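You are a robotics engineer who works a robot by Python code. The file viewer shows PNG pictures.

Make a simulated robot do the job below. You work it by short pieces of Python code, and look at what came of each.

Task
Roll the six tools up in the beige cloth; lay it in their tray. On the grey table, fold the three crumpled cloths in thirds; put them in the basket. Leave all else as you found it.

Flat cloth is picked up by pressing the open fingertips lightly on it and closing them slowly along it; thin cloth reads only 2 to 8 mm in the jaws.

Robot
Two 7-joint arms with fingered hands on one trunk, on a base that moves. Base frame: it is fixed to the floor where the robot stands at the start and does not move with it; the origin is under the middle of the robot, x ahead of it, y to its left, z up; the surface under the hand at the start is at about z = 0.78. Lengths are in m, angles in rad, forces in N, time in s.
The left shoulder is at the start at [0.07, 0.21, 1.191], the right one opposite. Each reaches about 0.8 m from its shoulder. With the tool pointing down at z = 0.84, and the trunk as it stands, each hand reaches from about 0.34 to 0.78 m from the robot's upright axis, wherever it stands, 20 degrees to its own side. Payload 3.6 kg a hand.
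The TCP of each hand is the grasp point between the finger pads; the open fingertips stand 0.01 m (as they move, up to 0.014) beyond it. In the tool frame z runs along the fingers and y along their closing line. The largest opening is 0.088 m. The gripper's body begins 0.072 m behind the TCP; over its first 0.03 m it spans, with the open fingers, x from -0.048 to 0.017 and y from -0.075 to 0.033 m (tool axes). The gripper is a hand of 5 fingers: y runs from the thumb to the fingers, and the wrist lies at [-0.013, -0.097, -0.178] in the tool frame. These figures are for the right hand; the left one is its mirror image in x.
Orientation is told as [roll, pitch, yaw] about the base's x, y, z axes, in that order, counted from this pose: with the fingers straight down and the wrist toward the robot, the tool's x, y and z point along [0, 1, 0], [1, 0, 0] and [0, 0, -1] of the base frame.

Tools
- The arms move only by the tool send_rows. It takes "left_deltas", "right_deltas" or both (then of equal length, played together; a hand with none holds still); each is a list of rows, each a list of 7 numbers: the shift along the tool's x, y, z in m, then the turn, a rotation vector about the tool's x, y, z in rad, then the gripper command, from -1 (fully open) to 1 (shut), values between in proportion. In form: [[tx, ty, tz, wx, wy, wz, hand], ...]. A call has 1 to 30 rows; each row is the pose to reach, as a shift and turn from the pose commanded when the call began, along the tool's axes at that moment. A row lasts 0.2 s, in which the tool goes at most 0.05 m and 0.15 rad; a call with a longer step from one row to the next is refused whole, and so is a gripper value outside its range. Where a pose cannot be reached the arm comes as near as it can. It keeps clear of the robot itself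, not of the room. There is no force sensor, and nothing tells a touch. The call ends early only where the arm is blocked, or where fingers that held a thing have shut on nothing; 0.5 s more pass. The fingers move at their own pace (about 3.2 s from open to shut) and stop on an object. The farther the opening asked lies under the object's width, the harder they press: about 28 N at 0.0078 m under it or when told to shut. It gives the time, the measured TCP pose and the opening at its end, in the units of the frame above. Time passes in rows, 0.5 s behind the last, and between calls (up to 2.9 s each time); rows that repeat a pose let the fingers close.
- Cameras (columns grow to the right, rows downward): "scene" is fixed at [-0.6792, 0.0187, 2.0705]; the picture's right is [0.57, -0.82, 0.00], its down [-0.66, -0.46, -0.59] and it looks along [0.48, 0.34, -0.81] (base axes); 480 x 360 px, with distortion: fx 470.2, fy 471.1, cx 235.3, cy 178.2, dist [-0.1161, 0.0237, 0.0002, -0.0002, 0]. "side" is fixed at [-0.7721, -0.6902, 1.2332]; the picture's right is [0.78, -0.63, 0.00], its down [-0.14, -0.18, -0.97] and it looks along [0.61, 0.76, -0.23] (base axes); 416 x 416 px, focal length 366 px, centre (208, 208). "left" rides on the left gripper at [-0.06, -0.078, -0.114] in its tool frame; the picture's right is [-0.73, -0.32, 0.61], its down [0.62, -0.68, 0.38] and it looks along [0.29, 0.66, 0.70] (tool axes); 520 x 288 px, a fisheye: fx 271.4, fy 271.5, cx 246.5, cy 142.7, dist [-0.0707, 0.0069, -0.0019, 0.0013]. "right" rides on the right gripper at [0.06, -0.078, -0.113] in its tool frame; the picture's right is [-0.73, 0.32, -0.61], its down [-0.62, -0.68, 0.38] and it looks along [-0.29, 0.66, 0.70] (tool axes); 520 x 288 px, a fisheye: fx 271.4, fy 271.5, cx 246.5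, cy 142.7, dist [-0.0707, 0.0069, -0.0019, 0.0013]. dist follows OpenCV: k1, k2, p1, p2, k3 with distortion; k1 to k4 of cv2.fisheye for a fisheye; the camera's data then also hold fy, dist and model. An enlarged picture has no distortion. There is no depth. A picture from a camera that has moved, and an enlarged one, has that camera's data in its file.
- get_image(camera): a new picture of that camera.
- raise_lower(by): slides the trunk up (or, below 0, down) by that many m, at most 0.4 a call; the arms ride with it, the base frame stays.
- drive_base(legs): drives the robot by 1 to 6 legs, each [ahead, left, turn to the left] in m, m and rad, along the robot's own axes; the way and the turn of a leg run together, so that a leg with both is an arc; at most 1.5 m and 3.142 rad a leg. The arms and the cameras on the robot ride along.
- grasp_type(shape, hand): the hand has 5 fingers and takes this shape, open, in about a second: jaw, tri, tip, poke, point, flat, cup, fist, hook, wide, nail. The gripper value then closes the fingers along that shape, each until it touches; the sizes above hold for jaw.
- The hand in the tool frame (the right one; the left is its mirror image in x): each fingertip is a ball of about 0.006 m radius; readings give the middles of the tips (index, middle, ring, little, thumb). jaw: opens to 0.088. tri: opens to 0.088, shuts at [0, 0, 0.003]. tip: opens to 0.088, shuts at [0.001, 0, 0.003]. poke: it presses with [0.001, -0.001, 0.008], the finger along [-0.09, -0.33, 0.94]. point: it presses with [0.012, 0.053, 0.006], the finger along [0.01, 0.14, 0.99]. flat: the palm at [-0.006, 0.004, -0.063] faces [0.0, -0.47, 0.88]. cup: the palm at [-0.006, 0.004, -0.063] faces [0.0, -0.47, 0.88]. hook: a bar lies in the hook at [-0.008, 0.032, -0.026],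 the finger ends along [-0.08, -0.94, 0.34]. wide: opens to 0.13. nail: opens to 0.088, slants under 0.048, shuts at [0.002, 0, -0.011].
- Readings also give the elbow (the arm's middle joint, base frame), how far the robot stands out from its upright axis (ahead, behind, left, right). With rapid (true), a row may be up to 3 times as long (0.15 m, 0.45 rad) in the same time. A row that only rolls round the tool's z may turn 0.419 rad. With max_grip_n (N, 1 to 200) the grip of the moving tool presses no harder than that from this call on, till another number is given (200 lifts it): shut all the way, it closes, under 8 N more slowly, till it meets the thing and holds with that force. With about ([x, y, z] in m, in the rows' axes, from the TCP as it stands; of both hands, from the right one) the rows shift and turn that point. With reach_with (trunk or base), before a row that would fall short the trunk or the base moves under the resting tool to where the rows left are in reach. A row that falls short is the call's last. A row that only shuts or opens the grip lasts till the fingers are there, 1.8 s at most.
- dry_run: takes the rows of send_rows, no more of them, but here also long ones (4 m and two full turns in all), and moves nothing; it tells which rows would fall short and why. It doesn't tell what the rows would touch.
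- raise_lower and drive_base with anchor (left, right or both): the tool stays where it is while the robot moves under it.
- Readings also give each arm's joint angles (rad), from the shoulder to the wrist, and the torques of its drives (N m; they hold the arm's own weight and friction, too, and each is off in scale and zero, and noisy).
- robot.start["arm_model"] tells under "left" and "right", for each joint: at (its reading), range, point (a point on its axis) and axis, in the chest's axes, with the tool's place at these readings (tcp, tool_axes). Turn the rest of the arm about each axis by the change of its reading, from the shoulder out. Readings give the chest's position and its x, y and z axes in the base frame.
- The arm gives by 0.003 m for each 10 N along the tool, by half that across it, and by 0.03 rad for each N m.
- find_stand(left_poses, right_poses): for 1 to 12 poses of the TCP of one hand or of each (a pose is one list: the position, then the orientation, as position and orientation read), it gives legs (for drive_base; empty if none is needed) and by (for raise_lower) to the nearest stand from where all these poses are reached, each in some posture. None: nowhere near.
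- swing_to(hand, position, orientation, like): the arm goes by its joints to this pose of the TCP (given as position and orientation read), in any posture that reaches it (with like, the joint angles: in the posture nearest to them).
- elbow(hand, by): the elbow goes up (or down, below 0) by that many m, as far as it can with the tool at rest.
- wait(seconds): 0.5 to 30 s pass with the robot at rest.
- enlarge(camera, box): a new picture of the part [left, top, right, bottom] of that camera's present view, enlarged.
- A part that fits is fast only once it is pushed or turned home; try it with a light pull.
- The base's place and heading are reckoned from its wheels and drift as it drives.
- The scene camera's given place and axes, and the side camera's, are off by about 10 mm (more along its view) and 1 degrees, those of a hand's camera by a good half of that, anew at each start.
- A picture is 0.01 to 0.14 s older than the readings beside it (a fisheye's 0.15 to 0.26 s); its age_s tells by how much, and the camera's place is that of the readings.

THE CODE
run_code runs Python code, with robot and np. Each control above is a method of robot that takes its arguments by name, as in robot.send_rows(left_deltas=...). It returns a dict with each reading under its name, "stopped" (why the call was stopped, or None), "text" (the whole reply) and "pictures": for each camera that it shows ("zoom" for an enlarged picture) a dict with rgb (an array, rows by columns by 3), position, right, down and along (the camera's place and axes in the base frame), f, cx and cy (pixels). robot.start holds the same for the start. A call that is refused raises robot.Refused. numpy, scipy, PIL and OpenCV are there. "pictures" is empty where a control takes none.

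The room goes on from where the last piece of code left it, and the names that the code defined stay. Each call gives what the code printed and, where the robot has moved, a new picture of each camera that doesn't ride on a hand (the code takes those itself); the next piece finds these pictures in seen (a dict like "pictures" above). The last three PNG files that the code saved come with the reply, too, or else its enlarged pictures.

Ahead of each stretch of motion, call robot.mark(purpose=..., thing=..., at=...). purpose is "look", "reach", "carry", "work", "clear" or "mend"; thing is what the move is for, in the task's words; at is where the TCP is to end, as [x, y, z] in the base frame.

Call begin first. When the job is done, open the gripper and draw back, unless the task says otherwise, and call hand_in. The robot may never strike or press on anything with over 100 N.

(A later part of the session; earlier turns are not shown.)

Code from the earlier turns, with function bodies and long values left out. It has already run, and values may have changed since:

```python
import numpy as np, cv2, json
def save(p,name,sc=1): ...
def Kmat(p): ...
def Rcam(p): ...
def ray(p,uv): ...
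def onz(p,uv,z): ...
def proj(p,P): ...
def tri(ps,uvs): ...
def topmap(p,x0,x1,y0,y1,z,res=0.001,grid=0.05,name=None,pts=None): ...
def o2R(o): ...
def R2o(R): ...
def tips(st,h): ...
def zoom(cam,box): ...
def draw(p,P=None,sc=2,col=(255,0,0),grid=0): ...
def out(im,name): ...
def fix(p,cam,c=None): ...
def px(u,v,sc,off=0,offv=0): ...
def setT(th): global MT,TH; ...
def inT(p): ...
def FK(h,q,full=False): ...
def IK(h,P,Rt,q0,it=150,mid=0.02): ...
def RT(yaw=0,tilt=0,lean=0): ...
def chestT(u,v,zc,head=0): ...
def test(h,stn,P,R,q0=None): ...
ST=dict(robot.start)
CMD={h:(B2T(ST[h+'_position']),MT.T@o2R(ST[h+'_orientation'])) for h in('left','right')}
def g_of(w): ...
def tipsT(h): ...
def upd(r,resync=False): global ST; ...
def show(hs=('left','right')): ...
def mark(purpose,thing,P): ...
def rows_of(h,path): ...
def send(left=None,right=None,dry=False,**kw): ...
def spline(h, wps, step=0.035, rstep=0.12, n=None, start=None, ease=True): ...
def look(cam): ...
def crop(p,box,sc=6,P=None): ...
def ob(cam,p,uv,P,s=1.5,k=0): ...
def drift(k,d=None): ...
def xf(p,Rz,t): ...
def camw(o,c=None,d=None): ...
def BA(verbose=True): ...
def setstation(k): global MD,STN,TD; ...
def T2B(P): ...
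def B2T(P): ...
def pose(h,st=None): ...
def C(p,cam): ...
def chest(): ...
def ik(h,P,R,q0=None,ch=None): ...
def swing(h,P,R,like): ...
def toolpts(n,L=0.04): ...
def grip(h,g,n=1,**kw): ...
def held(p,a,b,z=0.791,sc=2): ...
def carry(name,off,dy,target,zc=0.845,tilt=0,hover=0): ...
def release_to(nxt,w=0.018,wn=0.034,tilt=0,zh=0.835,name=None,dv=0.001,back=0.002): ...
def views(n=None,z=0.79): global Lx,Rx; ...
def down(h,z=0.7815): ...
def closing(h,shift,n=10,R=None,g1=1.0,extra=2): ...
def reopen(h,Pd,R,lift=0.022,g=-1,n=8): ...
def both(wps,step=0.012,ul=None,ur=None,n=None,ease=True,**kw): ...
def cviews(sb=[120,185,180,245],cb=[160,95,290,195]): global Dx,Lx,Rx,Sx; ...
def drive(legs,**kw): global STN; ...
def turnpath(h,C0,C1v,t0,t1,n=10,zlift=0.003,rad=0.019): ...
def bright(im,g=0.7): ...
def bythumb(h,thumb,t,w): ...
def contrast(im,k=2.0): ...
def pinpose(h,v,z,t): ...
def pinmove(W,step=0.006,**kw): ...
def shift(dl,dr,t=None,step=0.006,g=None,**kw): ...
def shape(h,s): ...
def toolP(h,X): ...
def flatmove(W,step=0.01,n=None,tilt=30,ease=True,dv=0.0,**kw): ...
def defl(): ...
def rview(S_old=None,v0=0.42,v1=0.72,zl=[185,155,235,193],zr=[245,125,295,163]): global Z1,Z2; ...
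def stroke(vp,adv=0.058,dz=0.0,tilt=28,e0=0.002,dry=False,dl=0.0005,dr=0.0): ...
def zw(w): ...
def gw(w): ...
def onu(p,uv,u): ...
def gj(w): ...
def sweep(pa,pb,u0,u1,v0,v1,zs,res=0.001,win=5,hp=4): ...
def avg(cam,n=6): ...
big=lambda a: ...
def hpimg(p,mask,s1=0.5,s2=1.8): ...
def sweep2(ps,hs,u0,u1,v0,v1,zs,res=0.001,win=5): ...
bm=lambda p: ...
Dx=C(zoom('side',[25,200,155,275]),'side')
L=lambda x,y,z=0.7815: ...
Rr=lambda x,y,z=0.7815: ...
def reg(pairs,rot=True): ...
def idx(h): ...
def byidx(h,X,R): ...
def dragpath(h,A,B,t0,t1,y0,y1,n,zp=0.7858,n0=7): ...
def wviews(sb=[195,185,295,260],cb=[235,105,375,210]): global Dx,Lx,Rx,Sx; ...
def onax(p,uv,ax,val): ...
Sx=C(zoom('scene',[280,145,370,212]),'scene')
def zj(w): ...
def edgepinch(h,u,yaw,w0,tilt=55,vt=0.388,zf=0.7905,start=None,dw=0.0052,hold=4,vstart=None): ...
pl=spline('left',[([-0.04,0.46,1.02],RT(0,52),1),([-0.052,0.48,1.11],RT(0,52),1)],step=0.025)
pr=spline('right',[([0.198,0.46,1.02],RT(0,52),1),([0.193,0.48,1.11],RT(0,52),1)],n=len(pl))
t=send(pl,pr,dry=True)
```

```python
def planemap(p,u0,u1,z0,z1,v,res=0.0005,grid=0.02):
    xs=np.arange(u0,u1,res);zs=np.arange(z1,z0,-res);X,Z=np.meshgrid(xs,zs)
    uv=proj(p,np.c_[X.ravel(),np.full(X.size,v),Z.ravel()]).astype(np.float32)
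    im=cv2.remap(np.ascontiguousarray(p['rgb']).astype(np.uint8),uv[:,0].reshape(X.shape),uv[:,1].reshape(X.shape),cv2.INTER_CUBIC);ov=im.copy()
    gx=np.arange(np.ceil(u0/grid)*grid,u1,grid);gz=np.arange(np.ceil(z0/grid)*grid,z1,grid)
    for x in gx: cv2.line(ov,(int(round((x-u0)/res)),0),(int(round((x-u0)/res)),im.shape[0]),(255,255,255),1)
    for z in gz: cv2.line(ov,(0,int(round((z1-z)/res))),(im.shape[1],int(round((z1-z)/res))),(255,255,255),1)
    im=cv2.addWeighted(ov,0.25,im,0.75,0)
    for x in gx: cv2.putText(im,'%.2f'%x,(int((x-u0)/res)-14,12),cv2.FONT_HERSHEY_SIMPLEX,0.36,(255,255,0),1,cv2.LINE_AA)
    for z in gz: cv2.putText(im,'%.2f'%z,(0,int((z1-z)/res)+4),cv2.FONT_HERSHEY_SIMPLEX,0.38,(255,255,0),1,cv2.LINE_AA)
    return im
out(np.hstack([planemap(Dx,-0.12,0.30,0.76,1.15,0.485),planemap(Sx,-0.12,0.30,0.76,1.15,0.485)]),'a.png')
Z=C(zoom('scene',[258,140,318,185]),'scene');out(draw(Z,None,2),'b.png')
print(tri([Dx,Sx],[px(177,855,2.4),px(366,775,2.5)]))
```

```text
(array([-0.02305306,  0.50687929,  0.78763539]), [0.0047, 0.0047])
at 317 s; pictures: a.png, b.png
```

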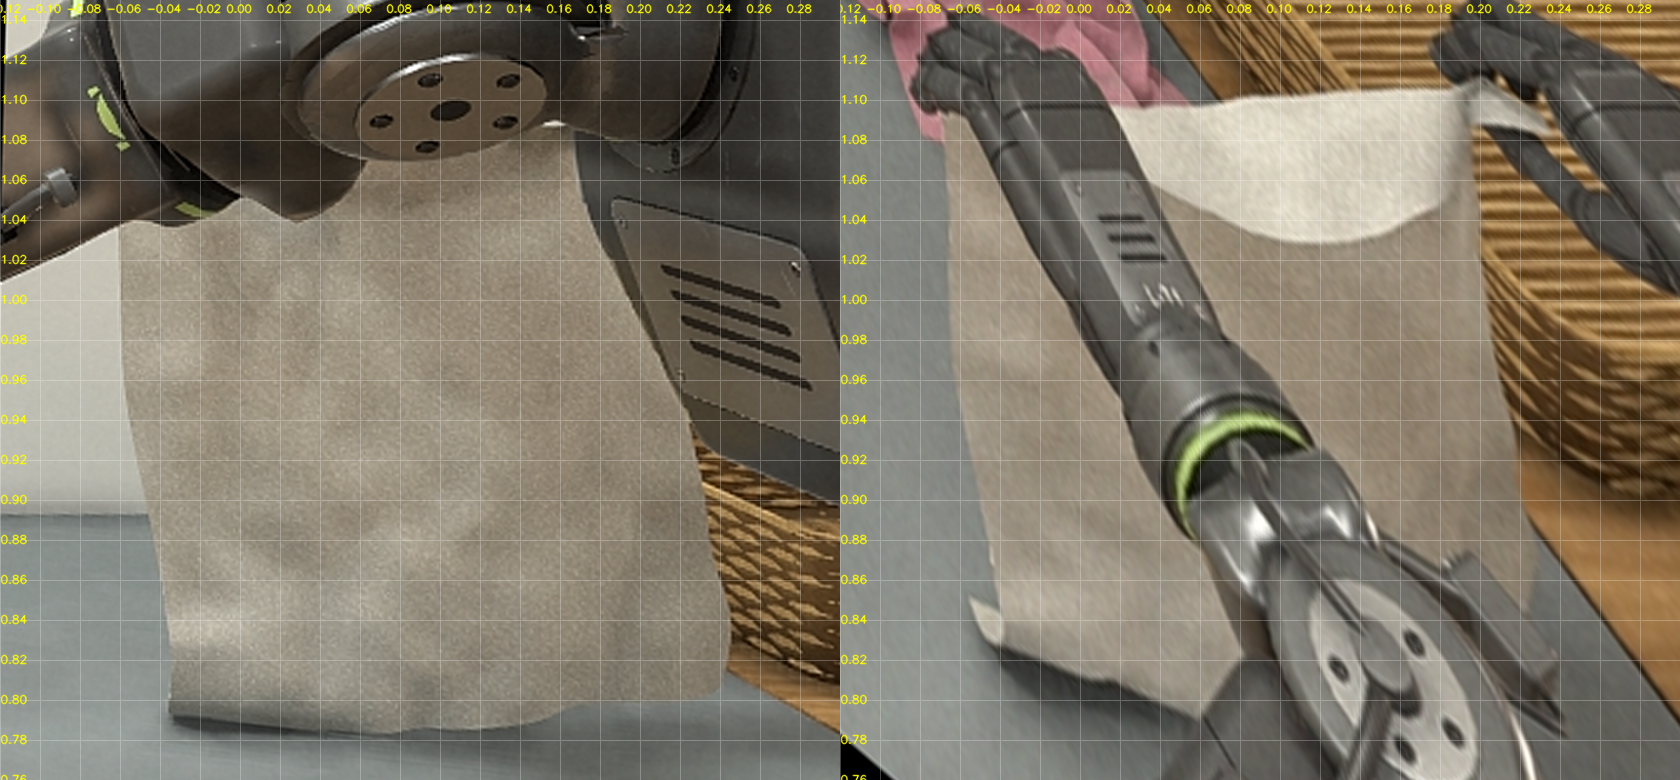

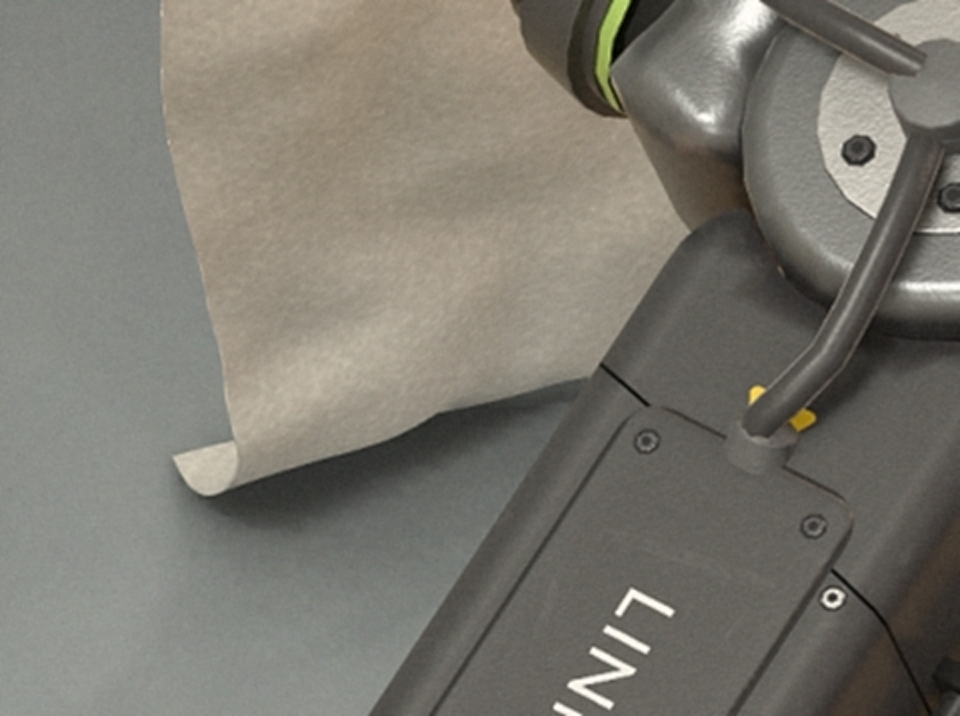

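```python
for cz in (1.19,1.25,1.29):
    print('chest',cz)
    for n,(v,z,t) in {'a':(0.44,1.16,60),'b':(0.385,1.15,65),'b2':(0.385,1.15,80),'c':(0.385,1.08,62),'d':(0.50,1.02,45),'e':(0.63,0.91,25),'f':(0.52,0.80,42),'edge':(0.388,0.785,55),'rel2':(0.50,0.80,-8)}.items():
        print('  ',n,[test(h,(0.08,-0.102,cz),[u,v,z],RT(0,t),ST[h+'_joint angles'])[:2] for h,u in(('left',-0.06),('right',0.20))])
```

```text
chest 1.19
   a [(array([ 0.72,  0.69, -0.73,  2.37, -0.3 , -1.28,  1.02]), np.float64(0.0)), (array([ 0.46,  0.23, -0.45,  2.35, -0.38, -1.16,  0.52]), np.float64(0.0))]
   b [(array([ 0.25,  0.32, -0.42,  2.46, -0.48, -1.04,  0.59]), np.float64(0.031)), (array([ 0.24,  0.18, -0.46,  2.46, -0.55, -1.04,  0.5 ]), np.float64(0.021))]
   b2 [(array([ 0.35,  0.7 , -0.73,  2.46, -0.98, -1.04,  1.26]), np.float64(0.0)), (array([ 0.12,  0.28, -0.49,  2.43, -0.94, -0.71,  0.89]), np.float64(0.0))]
   c [(array([ 0.05,  0.36, -0.42,  2.46, -0.61, -0.88,  0.73]), np.float64(0.005)), (array([ 0.08,  0.3 , -0.5 ,  2.45, -0.68, -0.92,  0.71]), np.float64(0.0))]
   d [(array([ 0.66,  0.67, -0.86,  2.04, -0.26, -1.11,  1.13]), np.float64(0.0)), (array([ 0.4 ,  0.28, -0.49,  2.02, -0.33, -1.02,  0.66]), np.float64(0.0))]
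   e [(array([ 0.98,  0.4 , -1.04,  1.18,  0.16, -0.79,  0.98]), np.float64(0.0)), (array([ 0.8 ,  0.18, -0.6 ,  1.16, -0.03, -0.83,  0.64]), np.float64(0.0))]
   f [(array([ 0.44,  0.46, -0.91,  1.43, -0.84, -0.7 ,  1.61]), np.float64(0.0)), (array([ 0.22,  0.13, -0.43,  1.42, -0.91, -0.44,  1.16]), np.float64(0.0))]
   edge [(array([ 0.11,  0.58, -0.98,  1.66, -1.43, -0.96,  1.99]), np.float64(0.0)), (array([-0.11,  0.32, -0.62,  1.65, -1.69, -0.66,  1.94]), np.float64(0.0))]
   rel2 [(array([ 0.93,  0.49, -1.19,  1.32,  0.65, -1.12,  0.85]), np.float64(0.0)), (array([ 0.66,  0.24, -0.64,  1.3 ,  0.29, -1.3 ,  0.55]), np.float64(0.0))]
chest 1.25
   a [(array([ 0.53,  0.69, -0.75,  2.33, -0.5 , -1.16,  1.11]), np.float64(0.0)), (array([ 0.29,  0.27, -0.47,  2.31, -0.51, -0.98,  0.65]), np.float64(0.0))]
   b [(array([ 0.05,  0.36, -0.43,  2.46, -0.66, -0.85,  0.77]), np.float64(0.004)), (array([ 0.08,  0.3 , -0.51,  2.45, -0.73, -0.88,  0.74]), np.float64(0.0))]
   b2 [(array([ 0.23,  0.72, -0.78,  2.34, -1.23, -1.  ,  1.49]), np.float64(0.0)), (array([-0.05,  0.24, -0.45,  2.32, -1.28, -0.53,  1.21]), np.float64(0.0))]
   c [(array([ 0.2 ,  0.73, -0.8 ,  2.36, -0.92, -1.06,  1.33]), np.float64(0.0)), (array([-0.07,  0.31, -0.5 ,  2.34, -0.9 , -0.74,  0.93]), np.float64(0.0))]
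   d [(array([ 0.54,  0.64, -0.87,  1.94, -0.43, -0.99,  1.23]), np.float64(0.0)), (array([ 0.3 ,  0.28, -0.5 ,  1.93, -0.46, -0.86,  0.78]), np.float64(0.0))]
   e [(array([ 0.91,  0.33, -1.05,  1.02,  0.03, -0.65,  1.06]), np.float64(0.0)), (array([ 0.76,  0.14, -0.61,  1.  , -0.12, -0.66,  0.72]), np.float64(0.0))]
   f [(array([ 0.44,  0.37, -0.95,  1.17, -1.13, -0.63,  1.91]), np.float64(0.0)), (array([ 0.23,  0.04, -0.36,  1.15, -1.49, -0.31,  1.68]), np.float64(0.0))]
   edge [(array([ 0.16,  0.49, -1.07,  1.38, -1.56, -1.  ,  2.22]), np.float64(0.0)), (array([ 0.01,  0.33, -0.79,  1.37, -1.8 , -0.82,  2.2 ]), np.float64(0.0))]
   rel2 [(array([ 0.85,  0.41, -1.17,  1.14,  0.58, -0.98,  0.81]), np.float64(0.0)), (array([ 0.65,  0.22, -0.72,  1.12,  0.29, -1.11,  0.57]), np.float64(0.0))]
chest 1.29
   a [(array([ 0.43,  0.69, -0.77,  2.27, -0.63, -1.08,  1.2 ]), np.float64(0.0)), (array([ 0.19,  0.29, -0.48,  2.25, -0.62, -0.87,  0.76]), np.float64(0.0))]
   b [(array([ 0.23,  0.72, -0.78,  2.4 , -0.9 , -1.07,  1.29]), np.float64(0.0)), (array([-0.02,  0.31, -0.5 ,  2.38, -0.88, -0.76,  0.89]), np.float64(0.0))]
   b2 [(array([ 0.18,  0.72, -0.83,  2.25, -1.39, -1.01,  1.64]), np.float64(0.0)), (array([-0.11,  0.27, -0.47,  2.23, -1.57, -0.53,  1.51]), np.float64(0.0))]
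   c [(array([ 0.14,  0.72, -0.83,  2.26, -1.06, -1.02,  1.46]), np.float64(0.0)), (array([-0.14,  0.29, -0.48,  2.24, -1.08, -0.63,  1.1 ]), np.float64(0.0))]
   d [(array([ 0.48,  0.61, -0.88,  1.86, -0.55, -0.92,  1.32]), np.float64(0.0)), (array([ 0.24,  0.27, -0.5 ,  1.84, -0.56, -0.75,  0.87]), np.float64(0.0))]
   e [(array([ 0.89,  0.27, -1.05,  0.86, -0.08, -0.53,  1.14]), np.float64(0.0)), (array([ 0.76,  0.09, -0.61,  0.84, -0.22, -0.53,  0.79]), np.float64(0.0))]
   f [(array([ 0.48,  0.29, -1.04,  0.93, -1.32, -0.64,  2.19]), np.float64(0.0)), (array([ 0.35,  0.12, -0.64,  0.91, -1.65, -0.48,  2.12]), np.float64(0.0))]
   edge [(array([ 0.2 ,  0.41, -1.14,  1.15, -1.63, -1.05,  2.39]), np.float64(0.0)), (array([ 0.09,  0.29, -0.89,  1.13, -1.86, -0.92,  2.38]), np.float64(0.0))]
   rel2 [(array([ 0.81,  0.34, -1.16,  0.98,  0.55, -0.87,  0.77]), np.float64(0.0)), (array([ 0.62,  0.14, -0.65,  0.96,  0.22, -0.98,  0.52]), np.float64(0.0))]
at 317 s; pictures: none, as the robot has not moved
```

```python
mark('work','white cloth',[-0.065,0.385,1.15])
r=upd(robot.raise_lower(by=0.075),True)
WL,WR=-0.066,0.197
pl=spline('left',[([WL,0.43,1.175],RT(0,62),1),([WL,0.385,1.16],RT(0,70),1)],step=0.015)
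pr=spline('right',[([WR,0.43,1.175],RT(0,62),1),([WR,0.385,1.16],RT(0,70),1)],n=len(pl))
t=send(pl,pr,dry=True);print(t[:200])
if t.startswith('every'): r=send(pl,pr)
show();wviews(sb=[185,130,305,255],cb=[235,55,405,205])
out(np.hstack([planemap(Dx,-0.14,0.28,0.74,1.20,0.385),planemap(Sx,-0.14,0.28,0.74,1.20,0.385)]),'c.png')
```

```text
every row is in reach
left fingertips at the last pose, as now bent (base frame): [[0.079, 0.389, 1.164], [0.066, 0.393, 1.161], [0.052, 0.392, 1.16], [0.037, 0.389, 1.166], [0.073, 0.387, 1.153]]
rig
left [-0.0657  0.3839  1.1608] err mm [ 0.3 -1.1  0.8] deg [-0.5  0.  -0.3] w 0.0 q [0.433, 0.834, -0.934, 2.442, -0.901, -1.192, 1.374] tq [5.64, 5.1, 2.69, 3.46, -0.52, 0.03, -0.11] elb [-0.34  0.07  1.07]
right [0.1972 0.3841 1.161 ] err mm [ 0.2 -0.9  1. ] deg [ 0.  -0.1 -0.2] w 0.0048 q [0.023, 0.314, -0.506, 2.417, -0.908, -0.766, 0.894] tq [4.3, 0.54, 0.29, 7.27, -0.45, 0.15, -0.02] elb [ 0.37 -0.    0.97]
t 322.0 chest [ 0.08  -0.103  1.265] stopped None
at 323 s; pictures: scene, side, a.png, b.png, c.png
```

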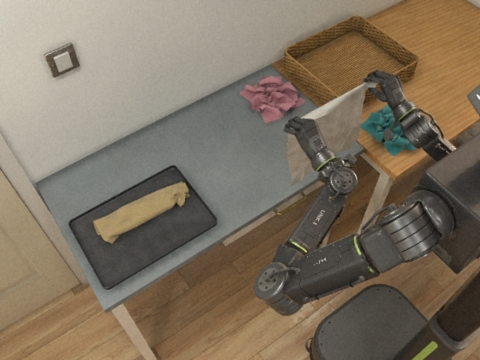

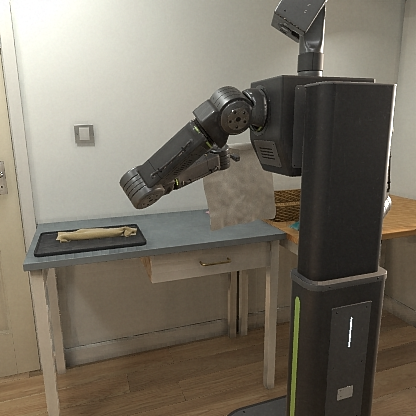

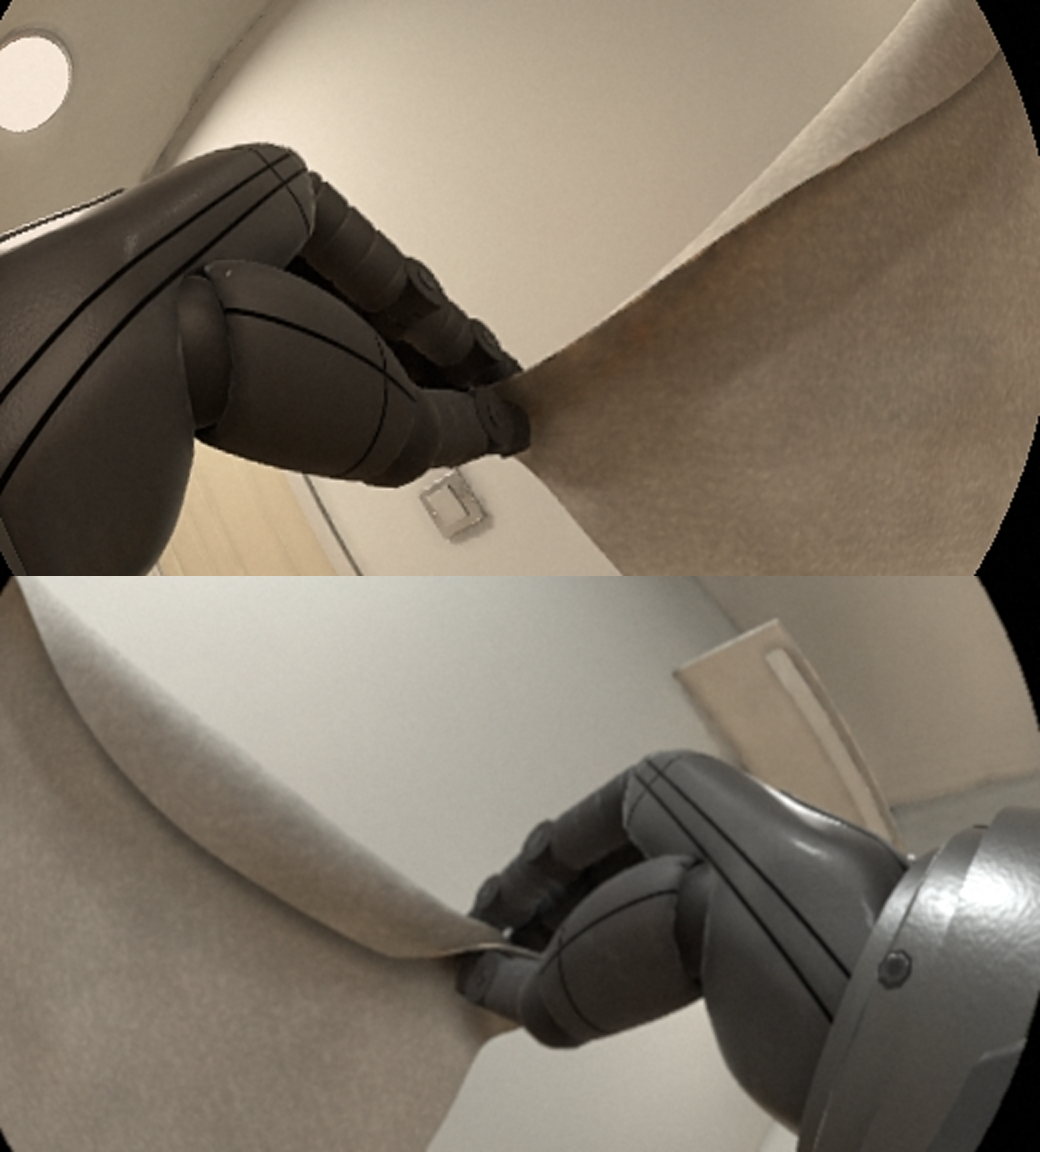

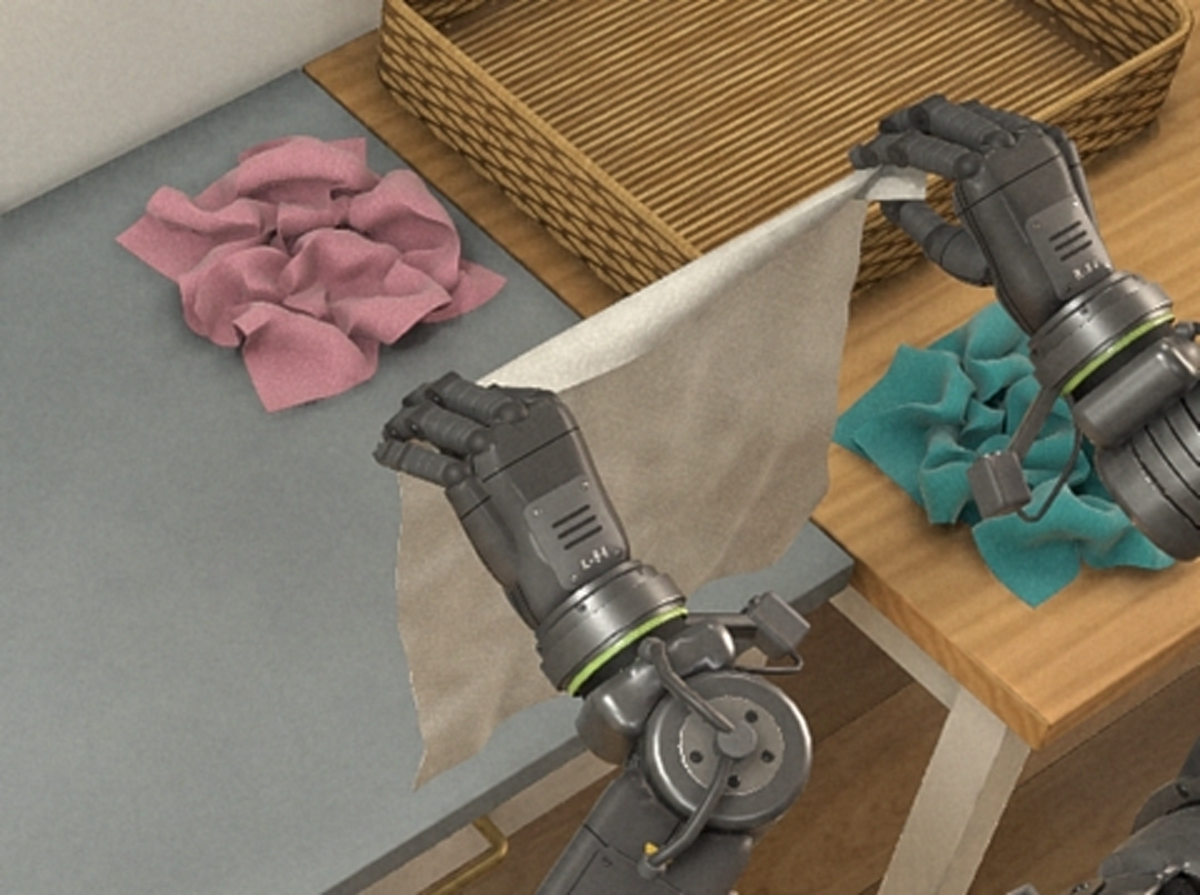

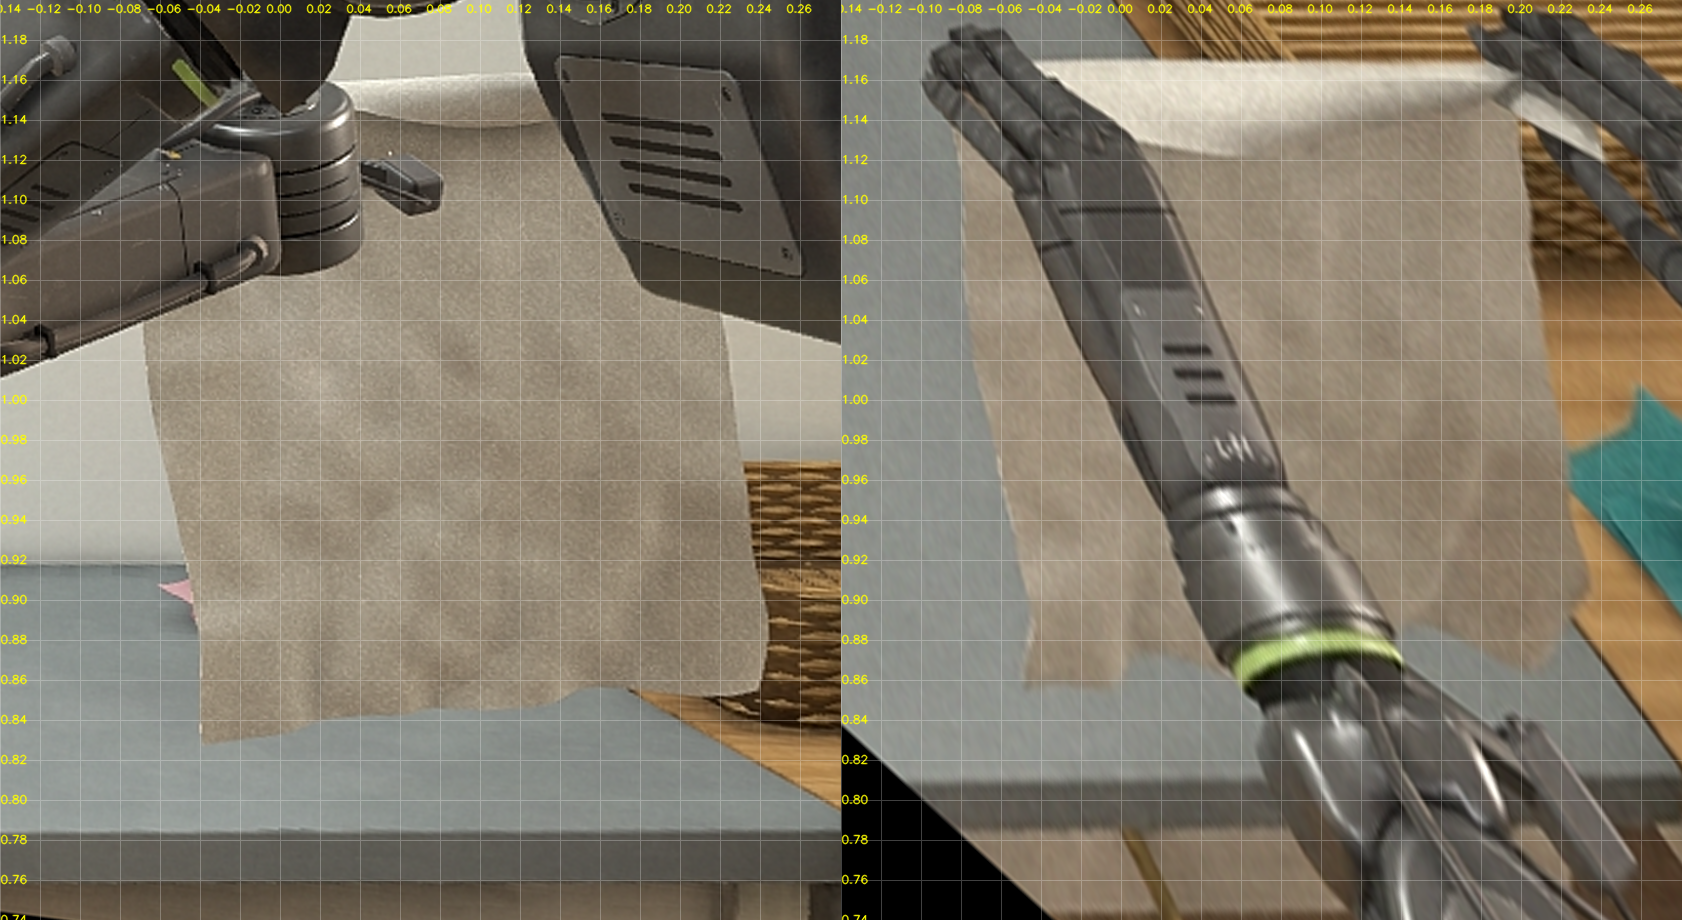

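```python
WL,WR=-0.063,0.195
pl=spline('left',[([WL,0.364,1.138],RT(0,77),1),([WL,0.360,1.065],RT(0,70),1)],step=0.015)
pr=spline('right',[([WR,0.364,1.135],RT(0,77),1),([WR,0.360,1.042],RT(0,70),1)],n=len(pl))
t=send(pl,pr,dry=True);print(t[:200])
mark('work','white cloth',[WL,0.65,0.89])
if t.startswith('every'): r=send(pl,pr)
show();wviews(sb=[185,150,305,275],cb=[235,75,405,215])
out(np.hstack([planemap(Dx,-0.14,0.28,0.68,1.10,0.38),planemap(Sx,-0.14,0.28,0.68,1.10,0.38)]),'c.png')
```

```text
every row is in reach
left fingertips at the last pose, as now bent (base frame): [[0.074, 0.364, 1.069], [0.06, 0.367, 1.066], [0.046, 0.368, 1.065], [0.031, 0.364, 1.071], [0.068, 0.362, 1.058]]
rig
left [-0.0635  0.3588  1.0659] err mm [-0.5 -1.2  0.9] deg [-0.4  0.2 -0.2] w 0.0 q [0.239, 0.829, -1.052, 2.278, -1.272, -1.176, 1.644] tq [4.1, 4.71, 1.86, 4.39, -0.38, 0.0, -0.12] elb [-0.34  0.03  1.05]
right [0.1957 0.3587 1.0433] err mm [ 0.7 -1.3  1.3] deg [-0.1  0.1 -0.2] w 0.0048 q [-0.276, 0.265, -0.469, 2.187, -1.627, -0.543, 1.581] tq [1.49, -0.13, -1.29, 7.9, -0.36, -0.14, -0.07] elb [ 0.36 -0.09  0.97]
t 325.6 chest [ 0.08  -0.104  1.265] stopped None
at 326 s; pictures: scene, side, a.png, b.png, c.png
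```

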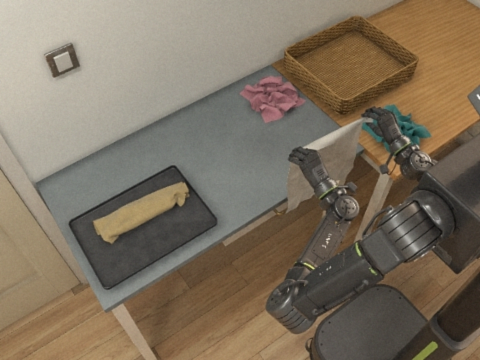

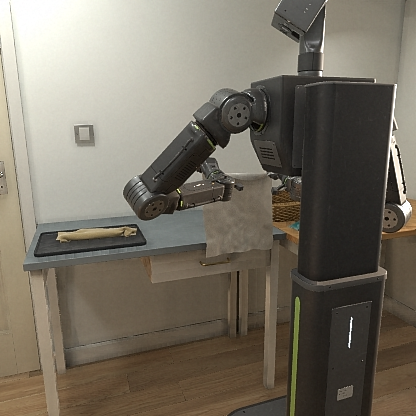

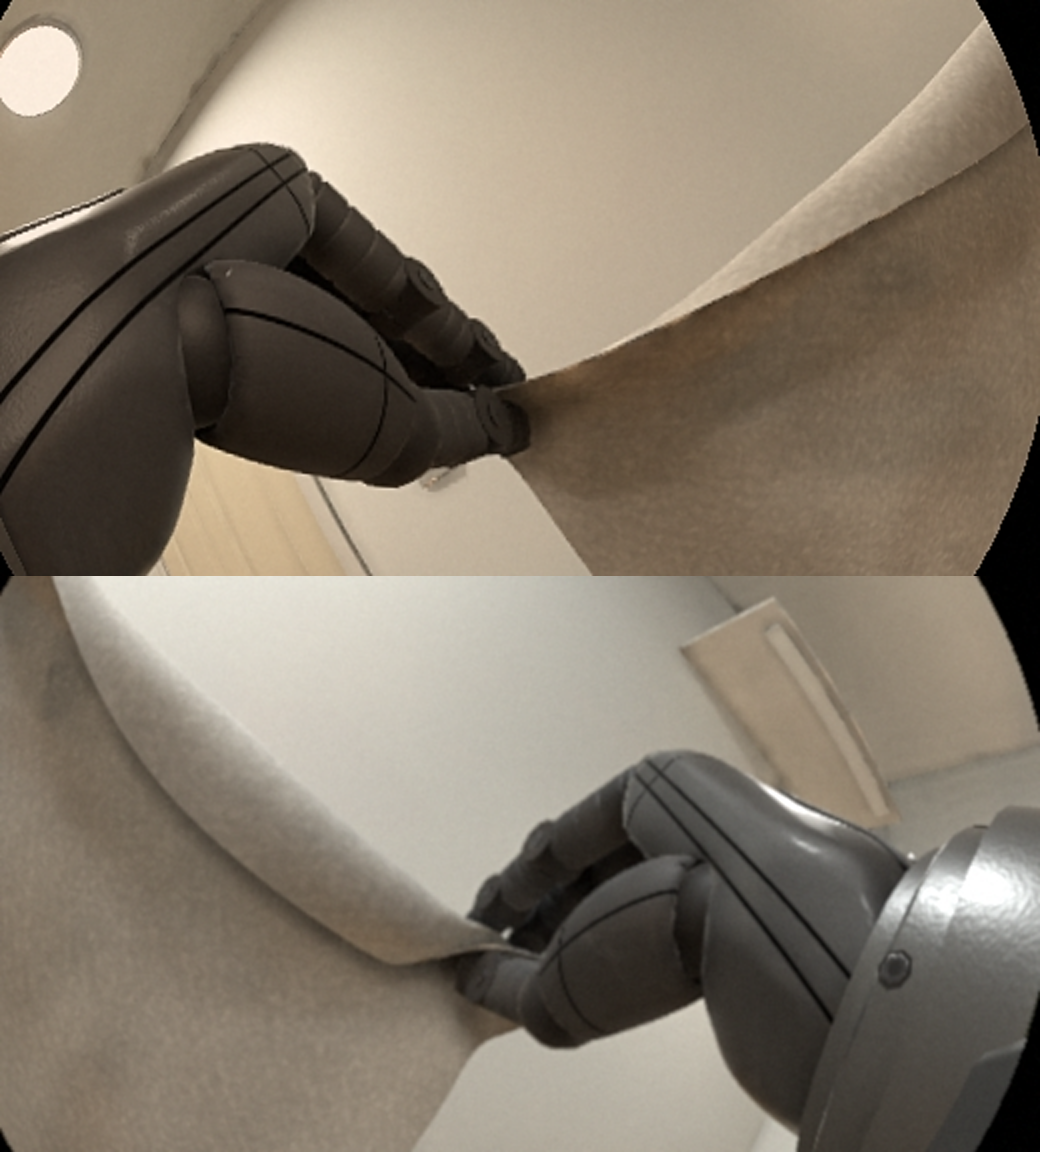

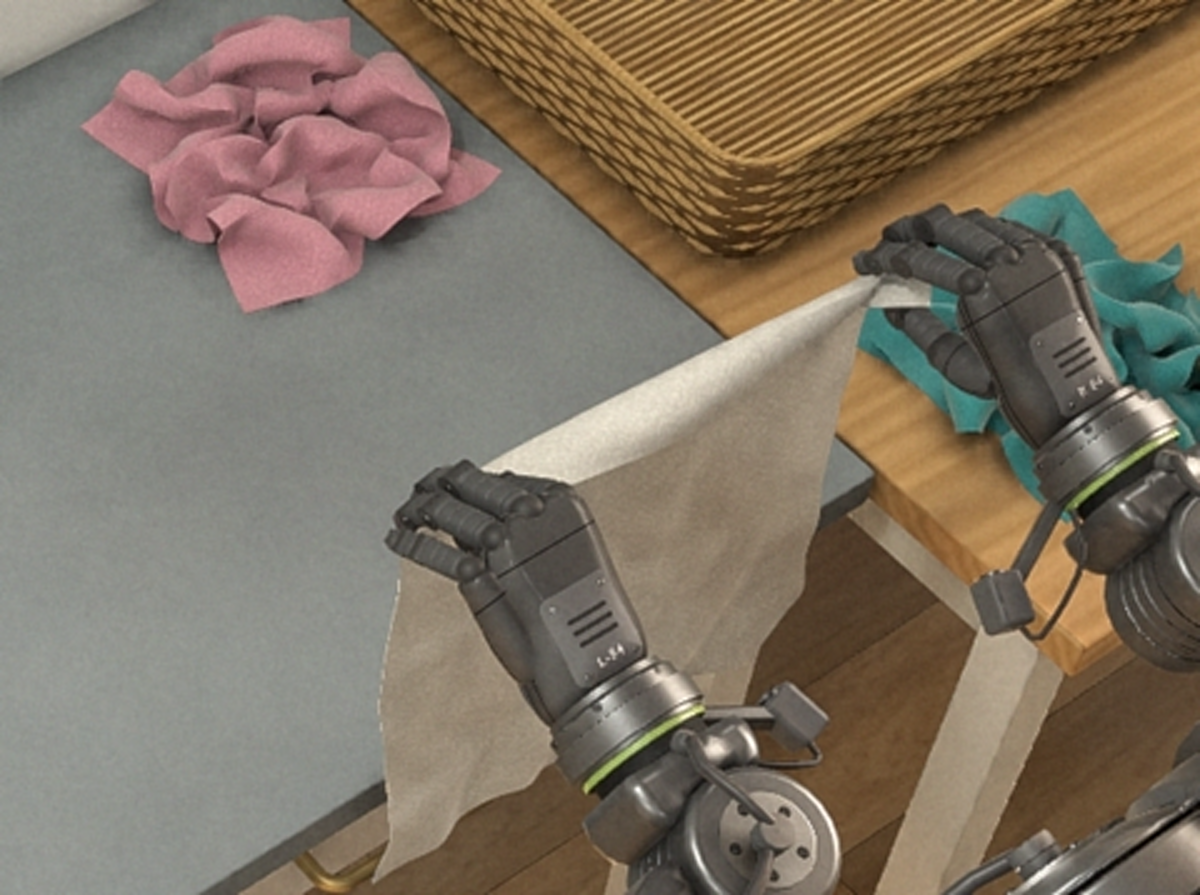

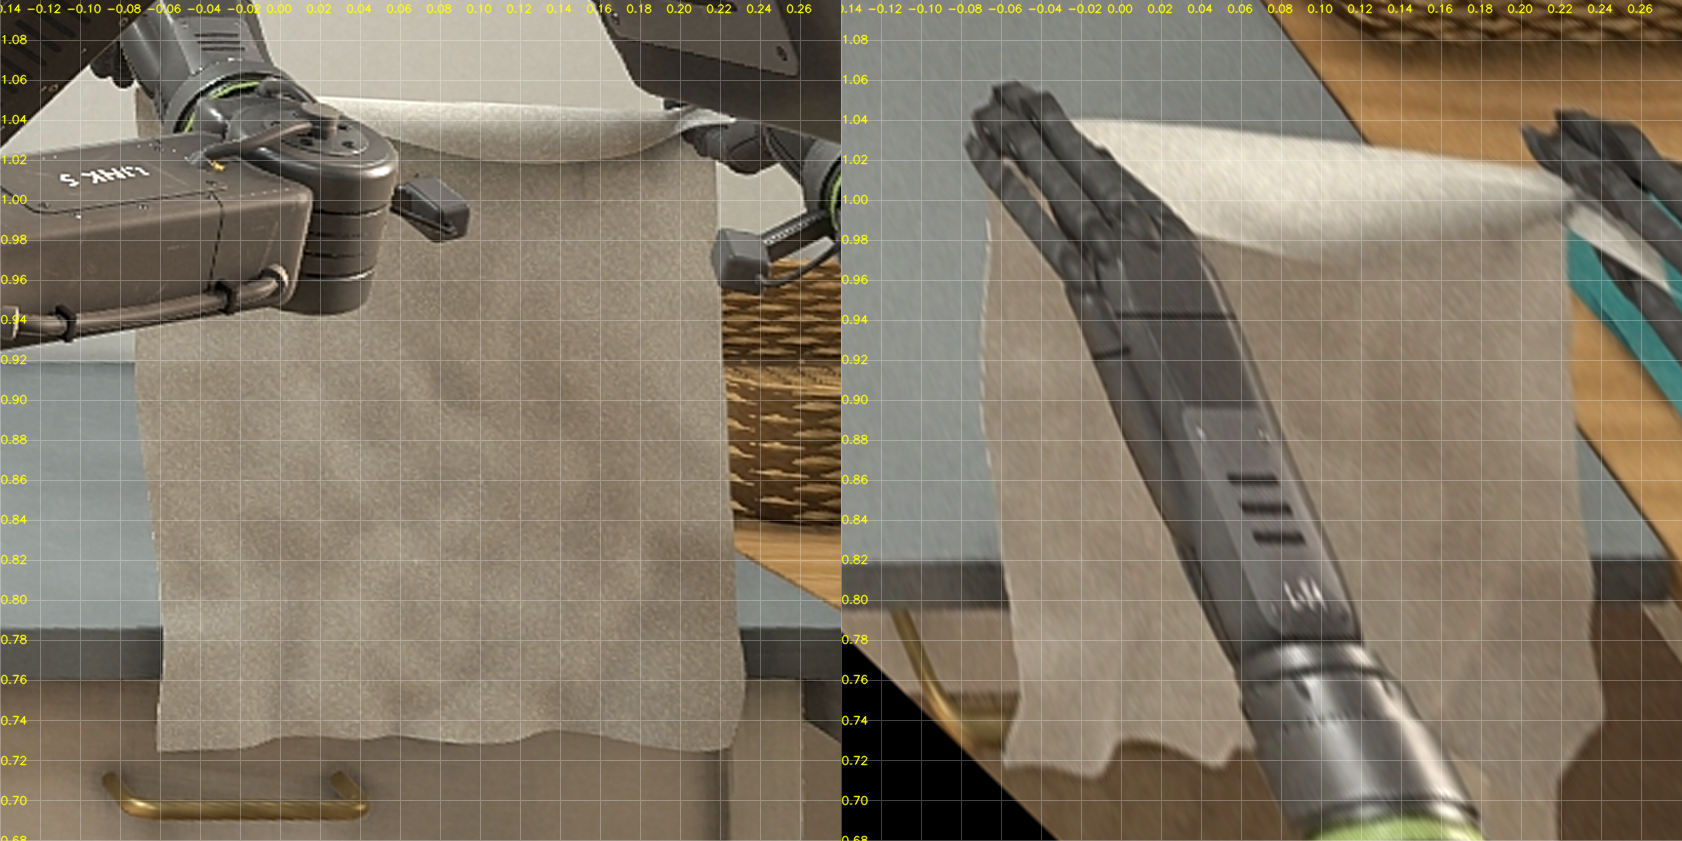

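```python
pl=spline('left',[([WL,0.45,1.055],RT(0,55),1),([WL,0.55,0.99],RT(0,38),1),([WL,0.62,0.928],RT(0,26),1),([WL,0.655,0.893],RT(0,22),1)],step=0.017)
pr=spline('right',[([WR,0.445,1.033],RT(0,55),1),([WR,0.541,0.970],RT(0,38),1),([WR,0.609,0.909],RT(0,26),1),([WR,0.643,0.875],RT(0,22),1)],n=len(pl))
t=send(pl,pr,dry=True);print(len(pl),t[:200])
if t.startswith('every'): r=send(pl,pr)
show();wviews(sb=[185,180,295,275],cb=[225,85,365,205])
out(topmap(Sx,-0.14,0.30,0.33,0.72,0.782,res=0.0004,grid=0.02),'b.png')
```

```text
25 every row is in reach
left fingertips at the last pose, as now bent (base frame): [[0.172, 0.641, 0.891], [0.158, 0.643, 0.89], [0.145, 0.644, 0.893], [0.132, 0.647, 0.903], [0.164, 0.633, 0.887]]
rig
left [-0.0614  0.6535  0.8933] err mm [ 1.6 -1.5  0.3] deg [-0.2  0.1 -0.3] w 0.0 q [0.998, 0.183, -1.089, 0.658, 0.133, -0.476, 0.972] tq [11.99, 1.43, 1.95, 3.44, -0.19, 0.29, -0.06] elb [-0.16  0.23  1.11]
right [0.1965 0.6422 0.8753] err mm [ 1.5 -0.8  0.3] deg [ 0.2 -0.  -0.1] w 0.0048 q [0.82, 0.045, -0.565, 0.689, -0.178, -0.49, 0.724] tq [11.73, -0.5, -0.35, 7.28, -0.27, 0.34, -0.04] elb [0.29 0.21 1.07]
t 332.3 chest [ 0.08  -0.1    1.265] stopped None
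at 332 s; pictures: scene, side, a.png, c.png, b.png
```

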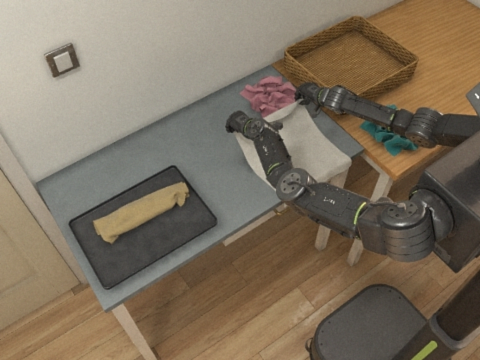

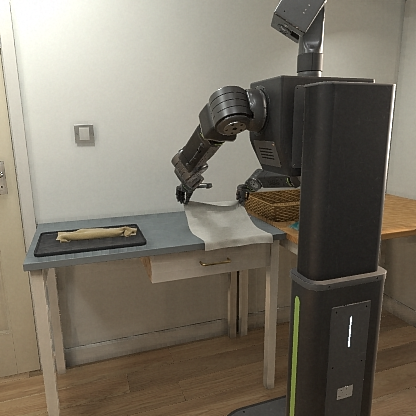

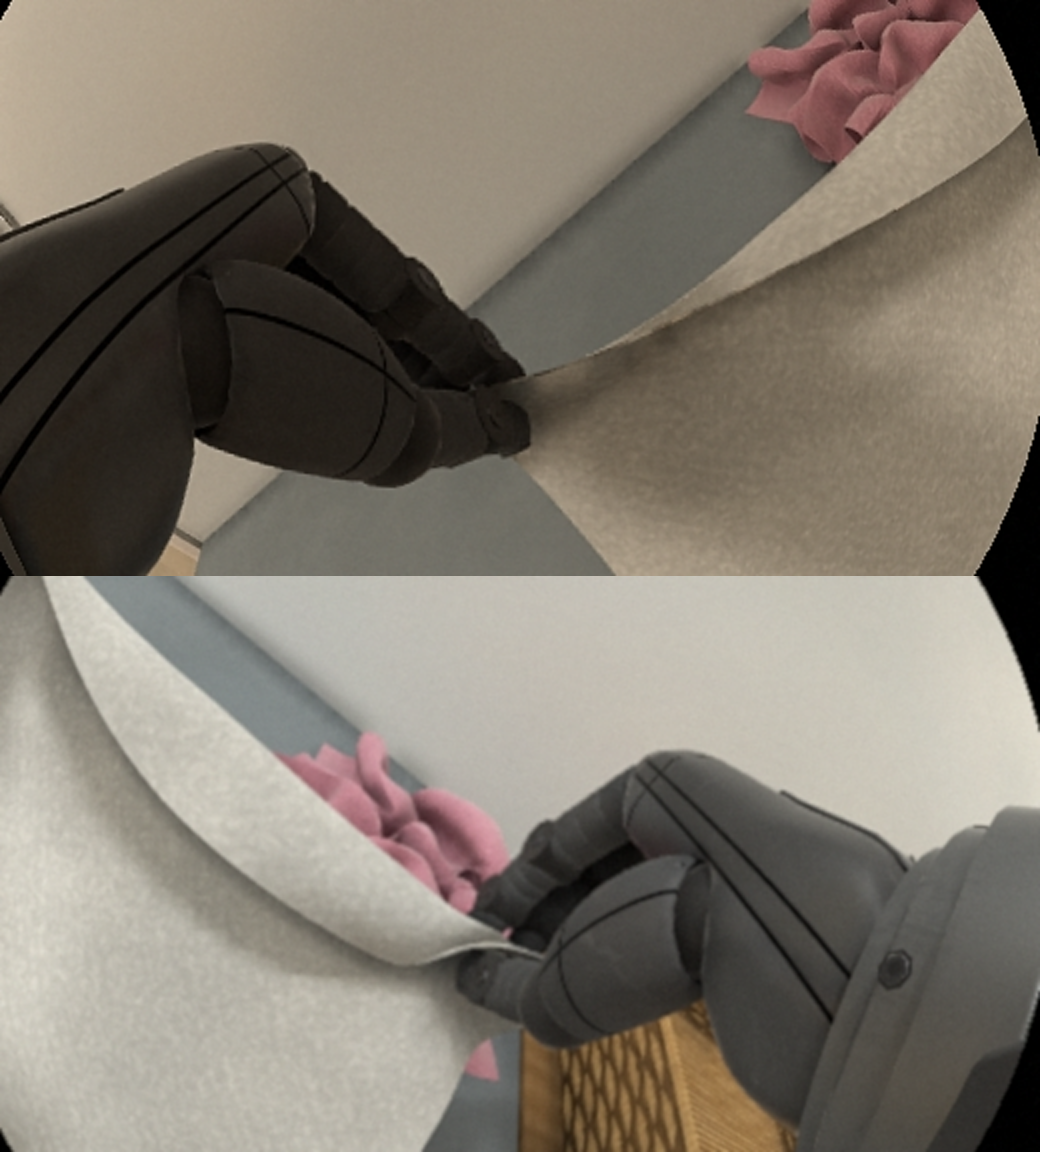

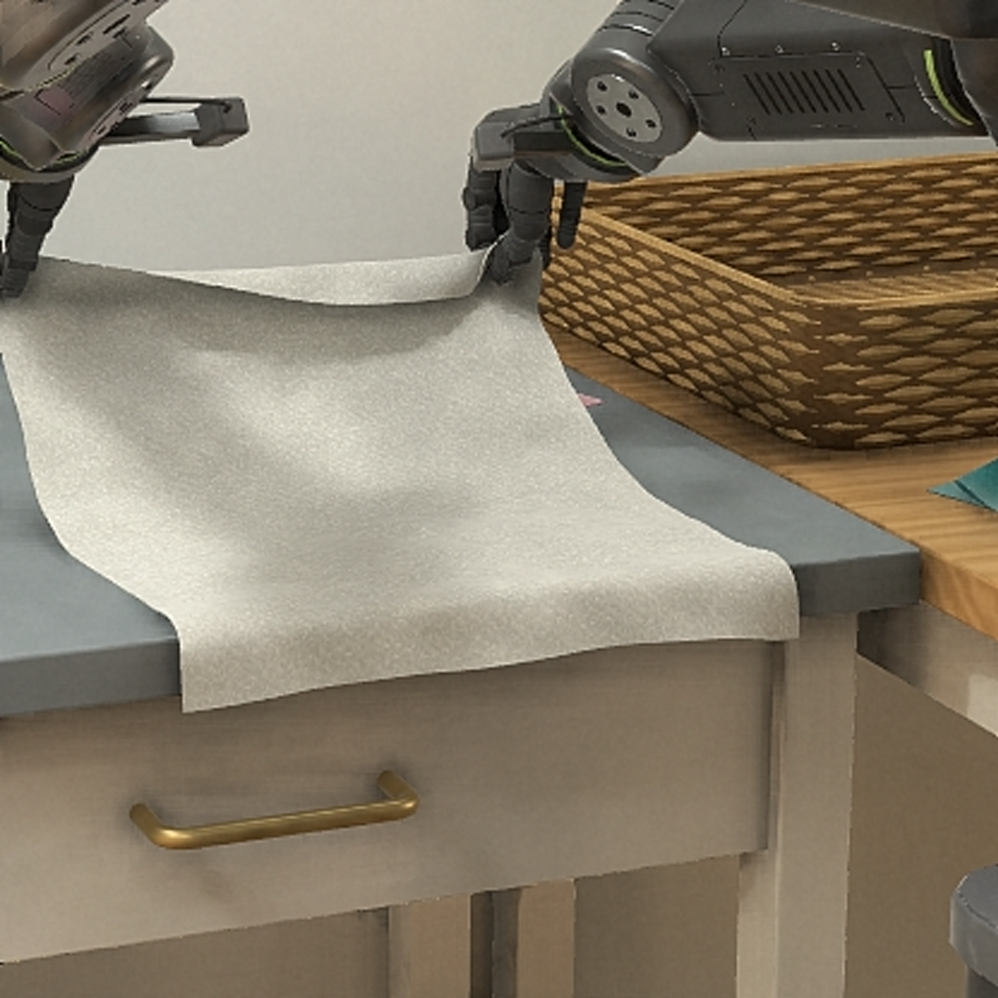

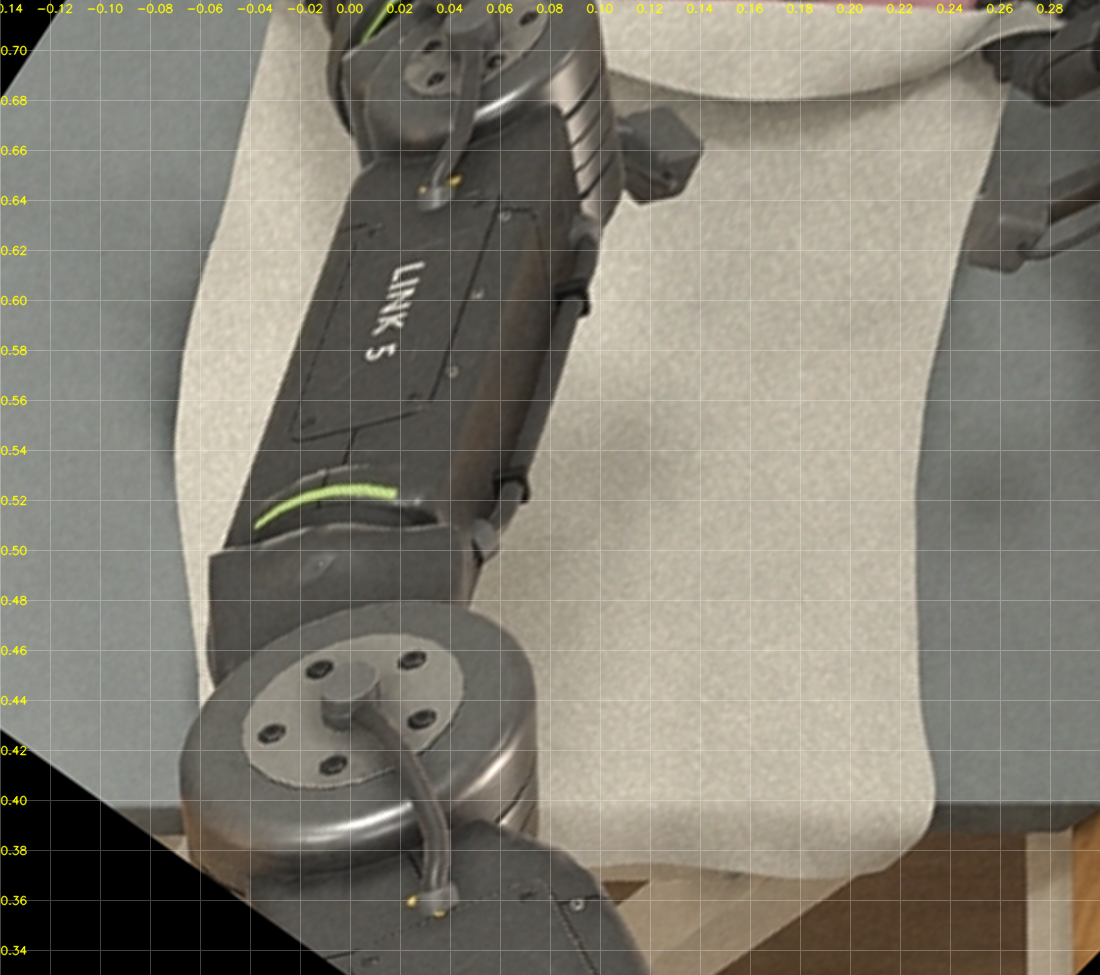

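```python
pl=spline('left',[([WL,0.669,0.893],RT(0,24),1)],n=4)
pr=spline('right',[([WR,0.657,0.875],RT(0,24),1)],n=4)
r=send(pl,pr)
show();wviews(sb=[180,180,295,275],cb=[225,85,365,215])
out(topmap(Sx,-0.14,0.30,0.33,0.72,0.782,res=0.0004,grid=0.02),'b.png')
out(planemap(Dx,-0.12,0.30,0.72,0.92,0.385,res=0.0003,grid=0.01),'c.png')
```

```text
left [-0.0619  0.6669  0.8935] err mm [ 1.1 -2.1  0.5] deg [-0.4  0.1 -0.3] w 0.0 q [1.037, 0.103, -1.079, 0.471, 0.087, -0.36, 0.993] tq [12.16, 1.25, 1.24, 3.38, -0.16, 0.27, -0.1] elb [-0.14  0.24  1.12]
right [0.1967 0.6556 0.8758] err mm [ 1.7 -1.4  0.8] deg [-0.2 -0.2 -0.1] w 0.0048 q [0.892, -0.002, -0.55, 0.515, -0.265, -0.386, 0.792] tq [11.83, -0.49, -0.85, 7.26, -0.19, 0.25, -0.03] elb [0.27 0.22 1.09]
t 334.5 chest [ 0.08  -0.1    1.265] stopped None
at 335 s; pictures: scene, side, a.png, b.png, c.png
```

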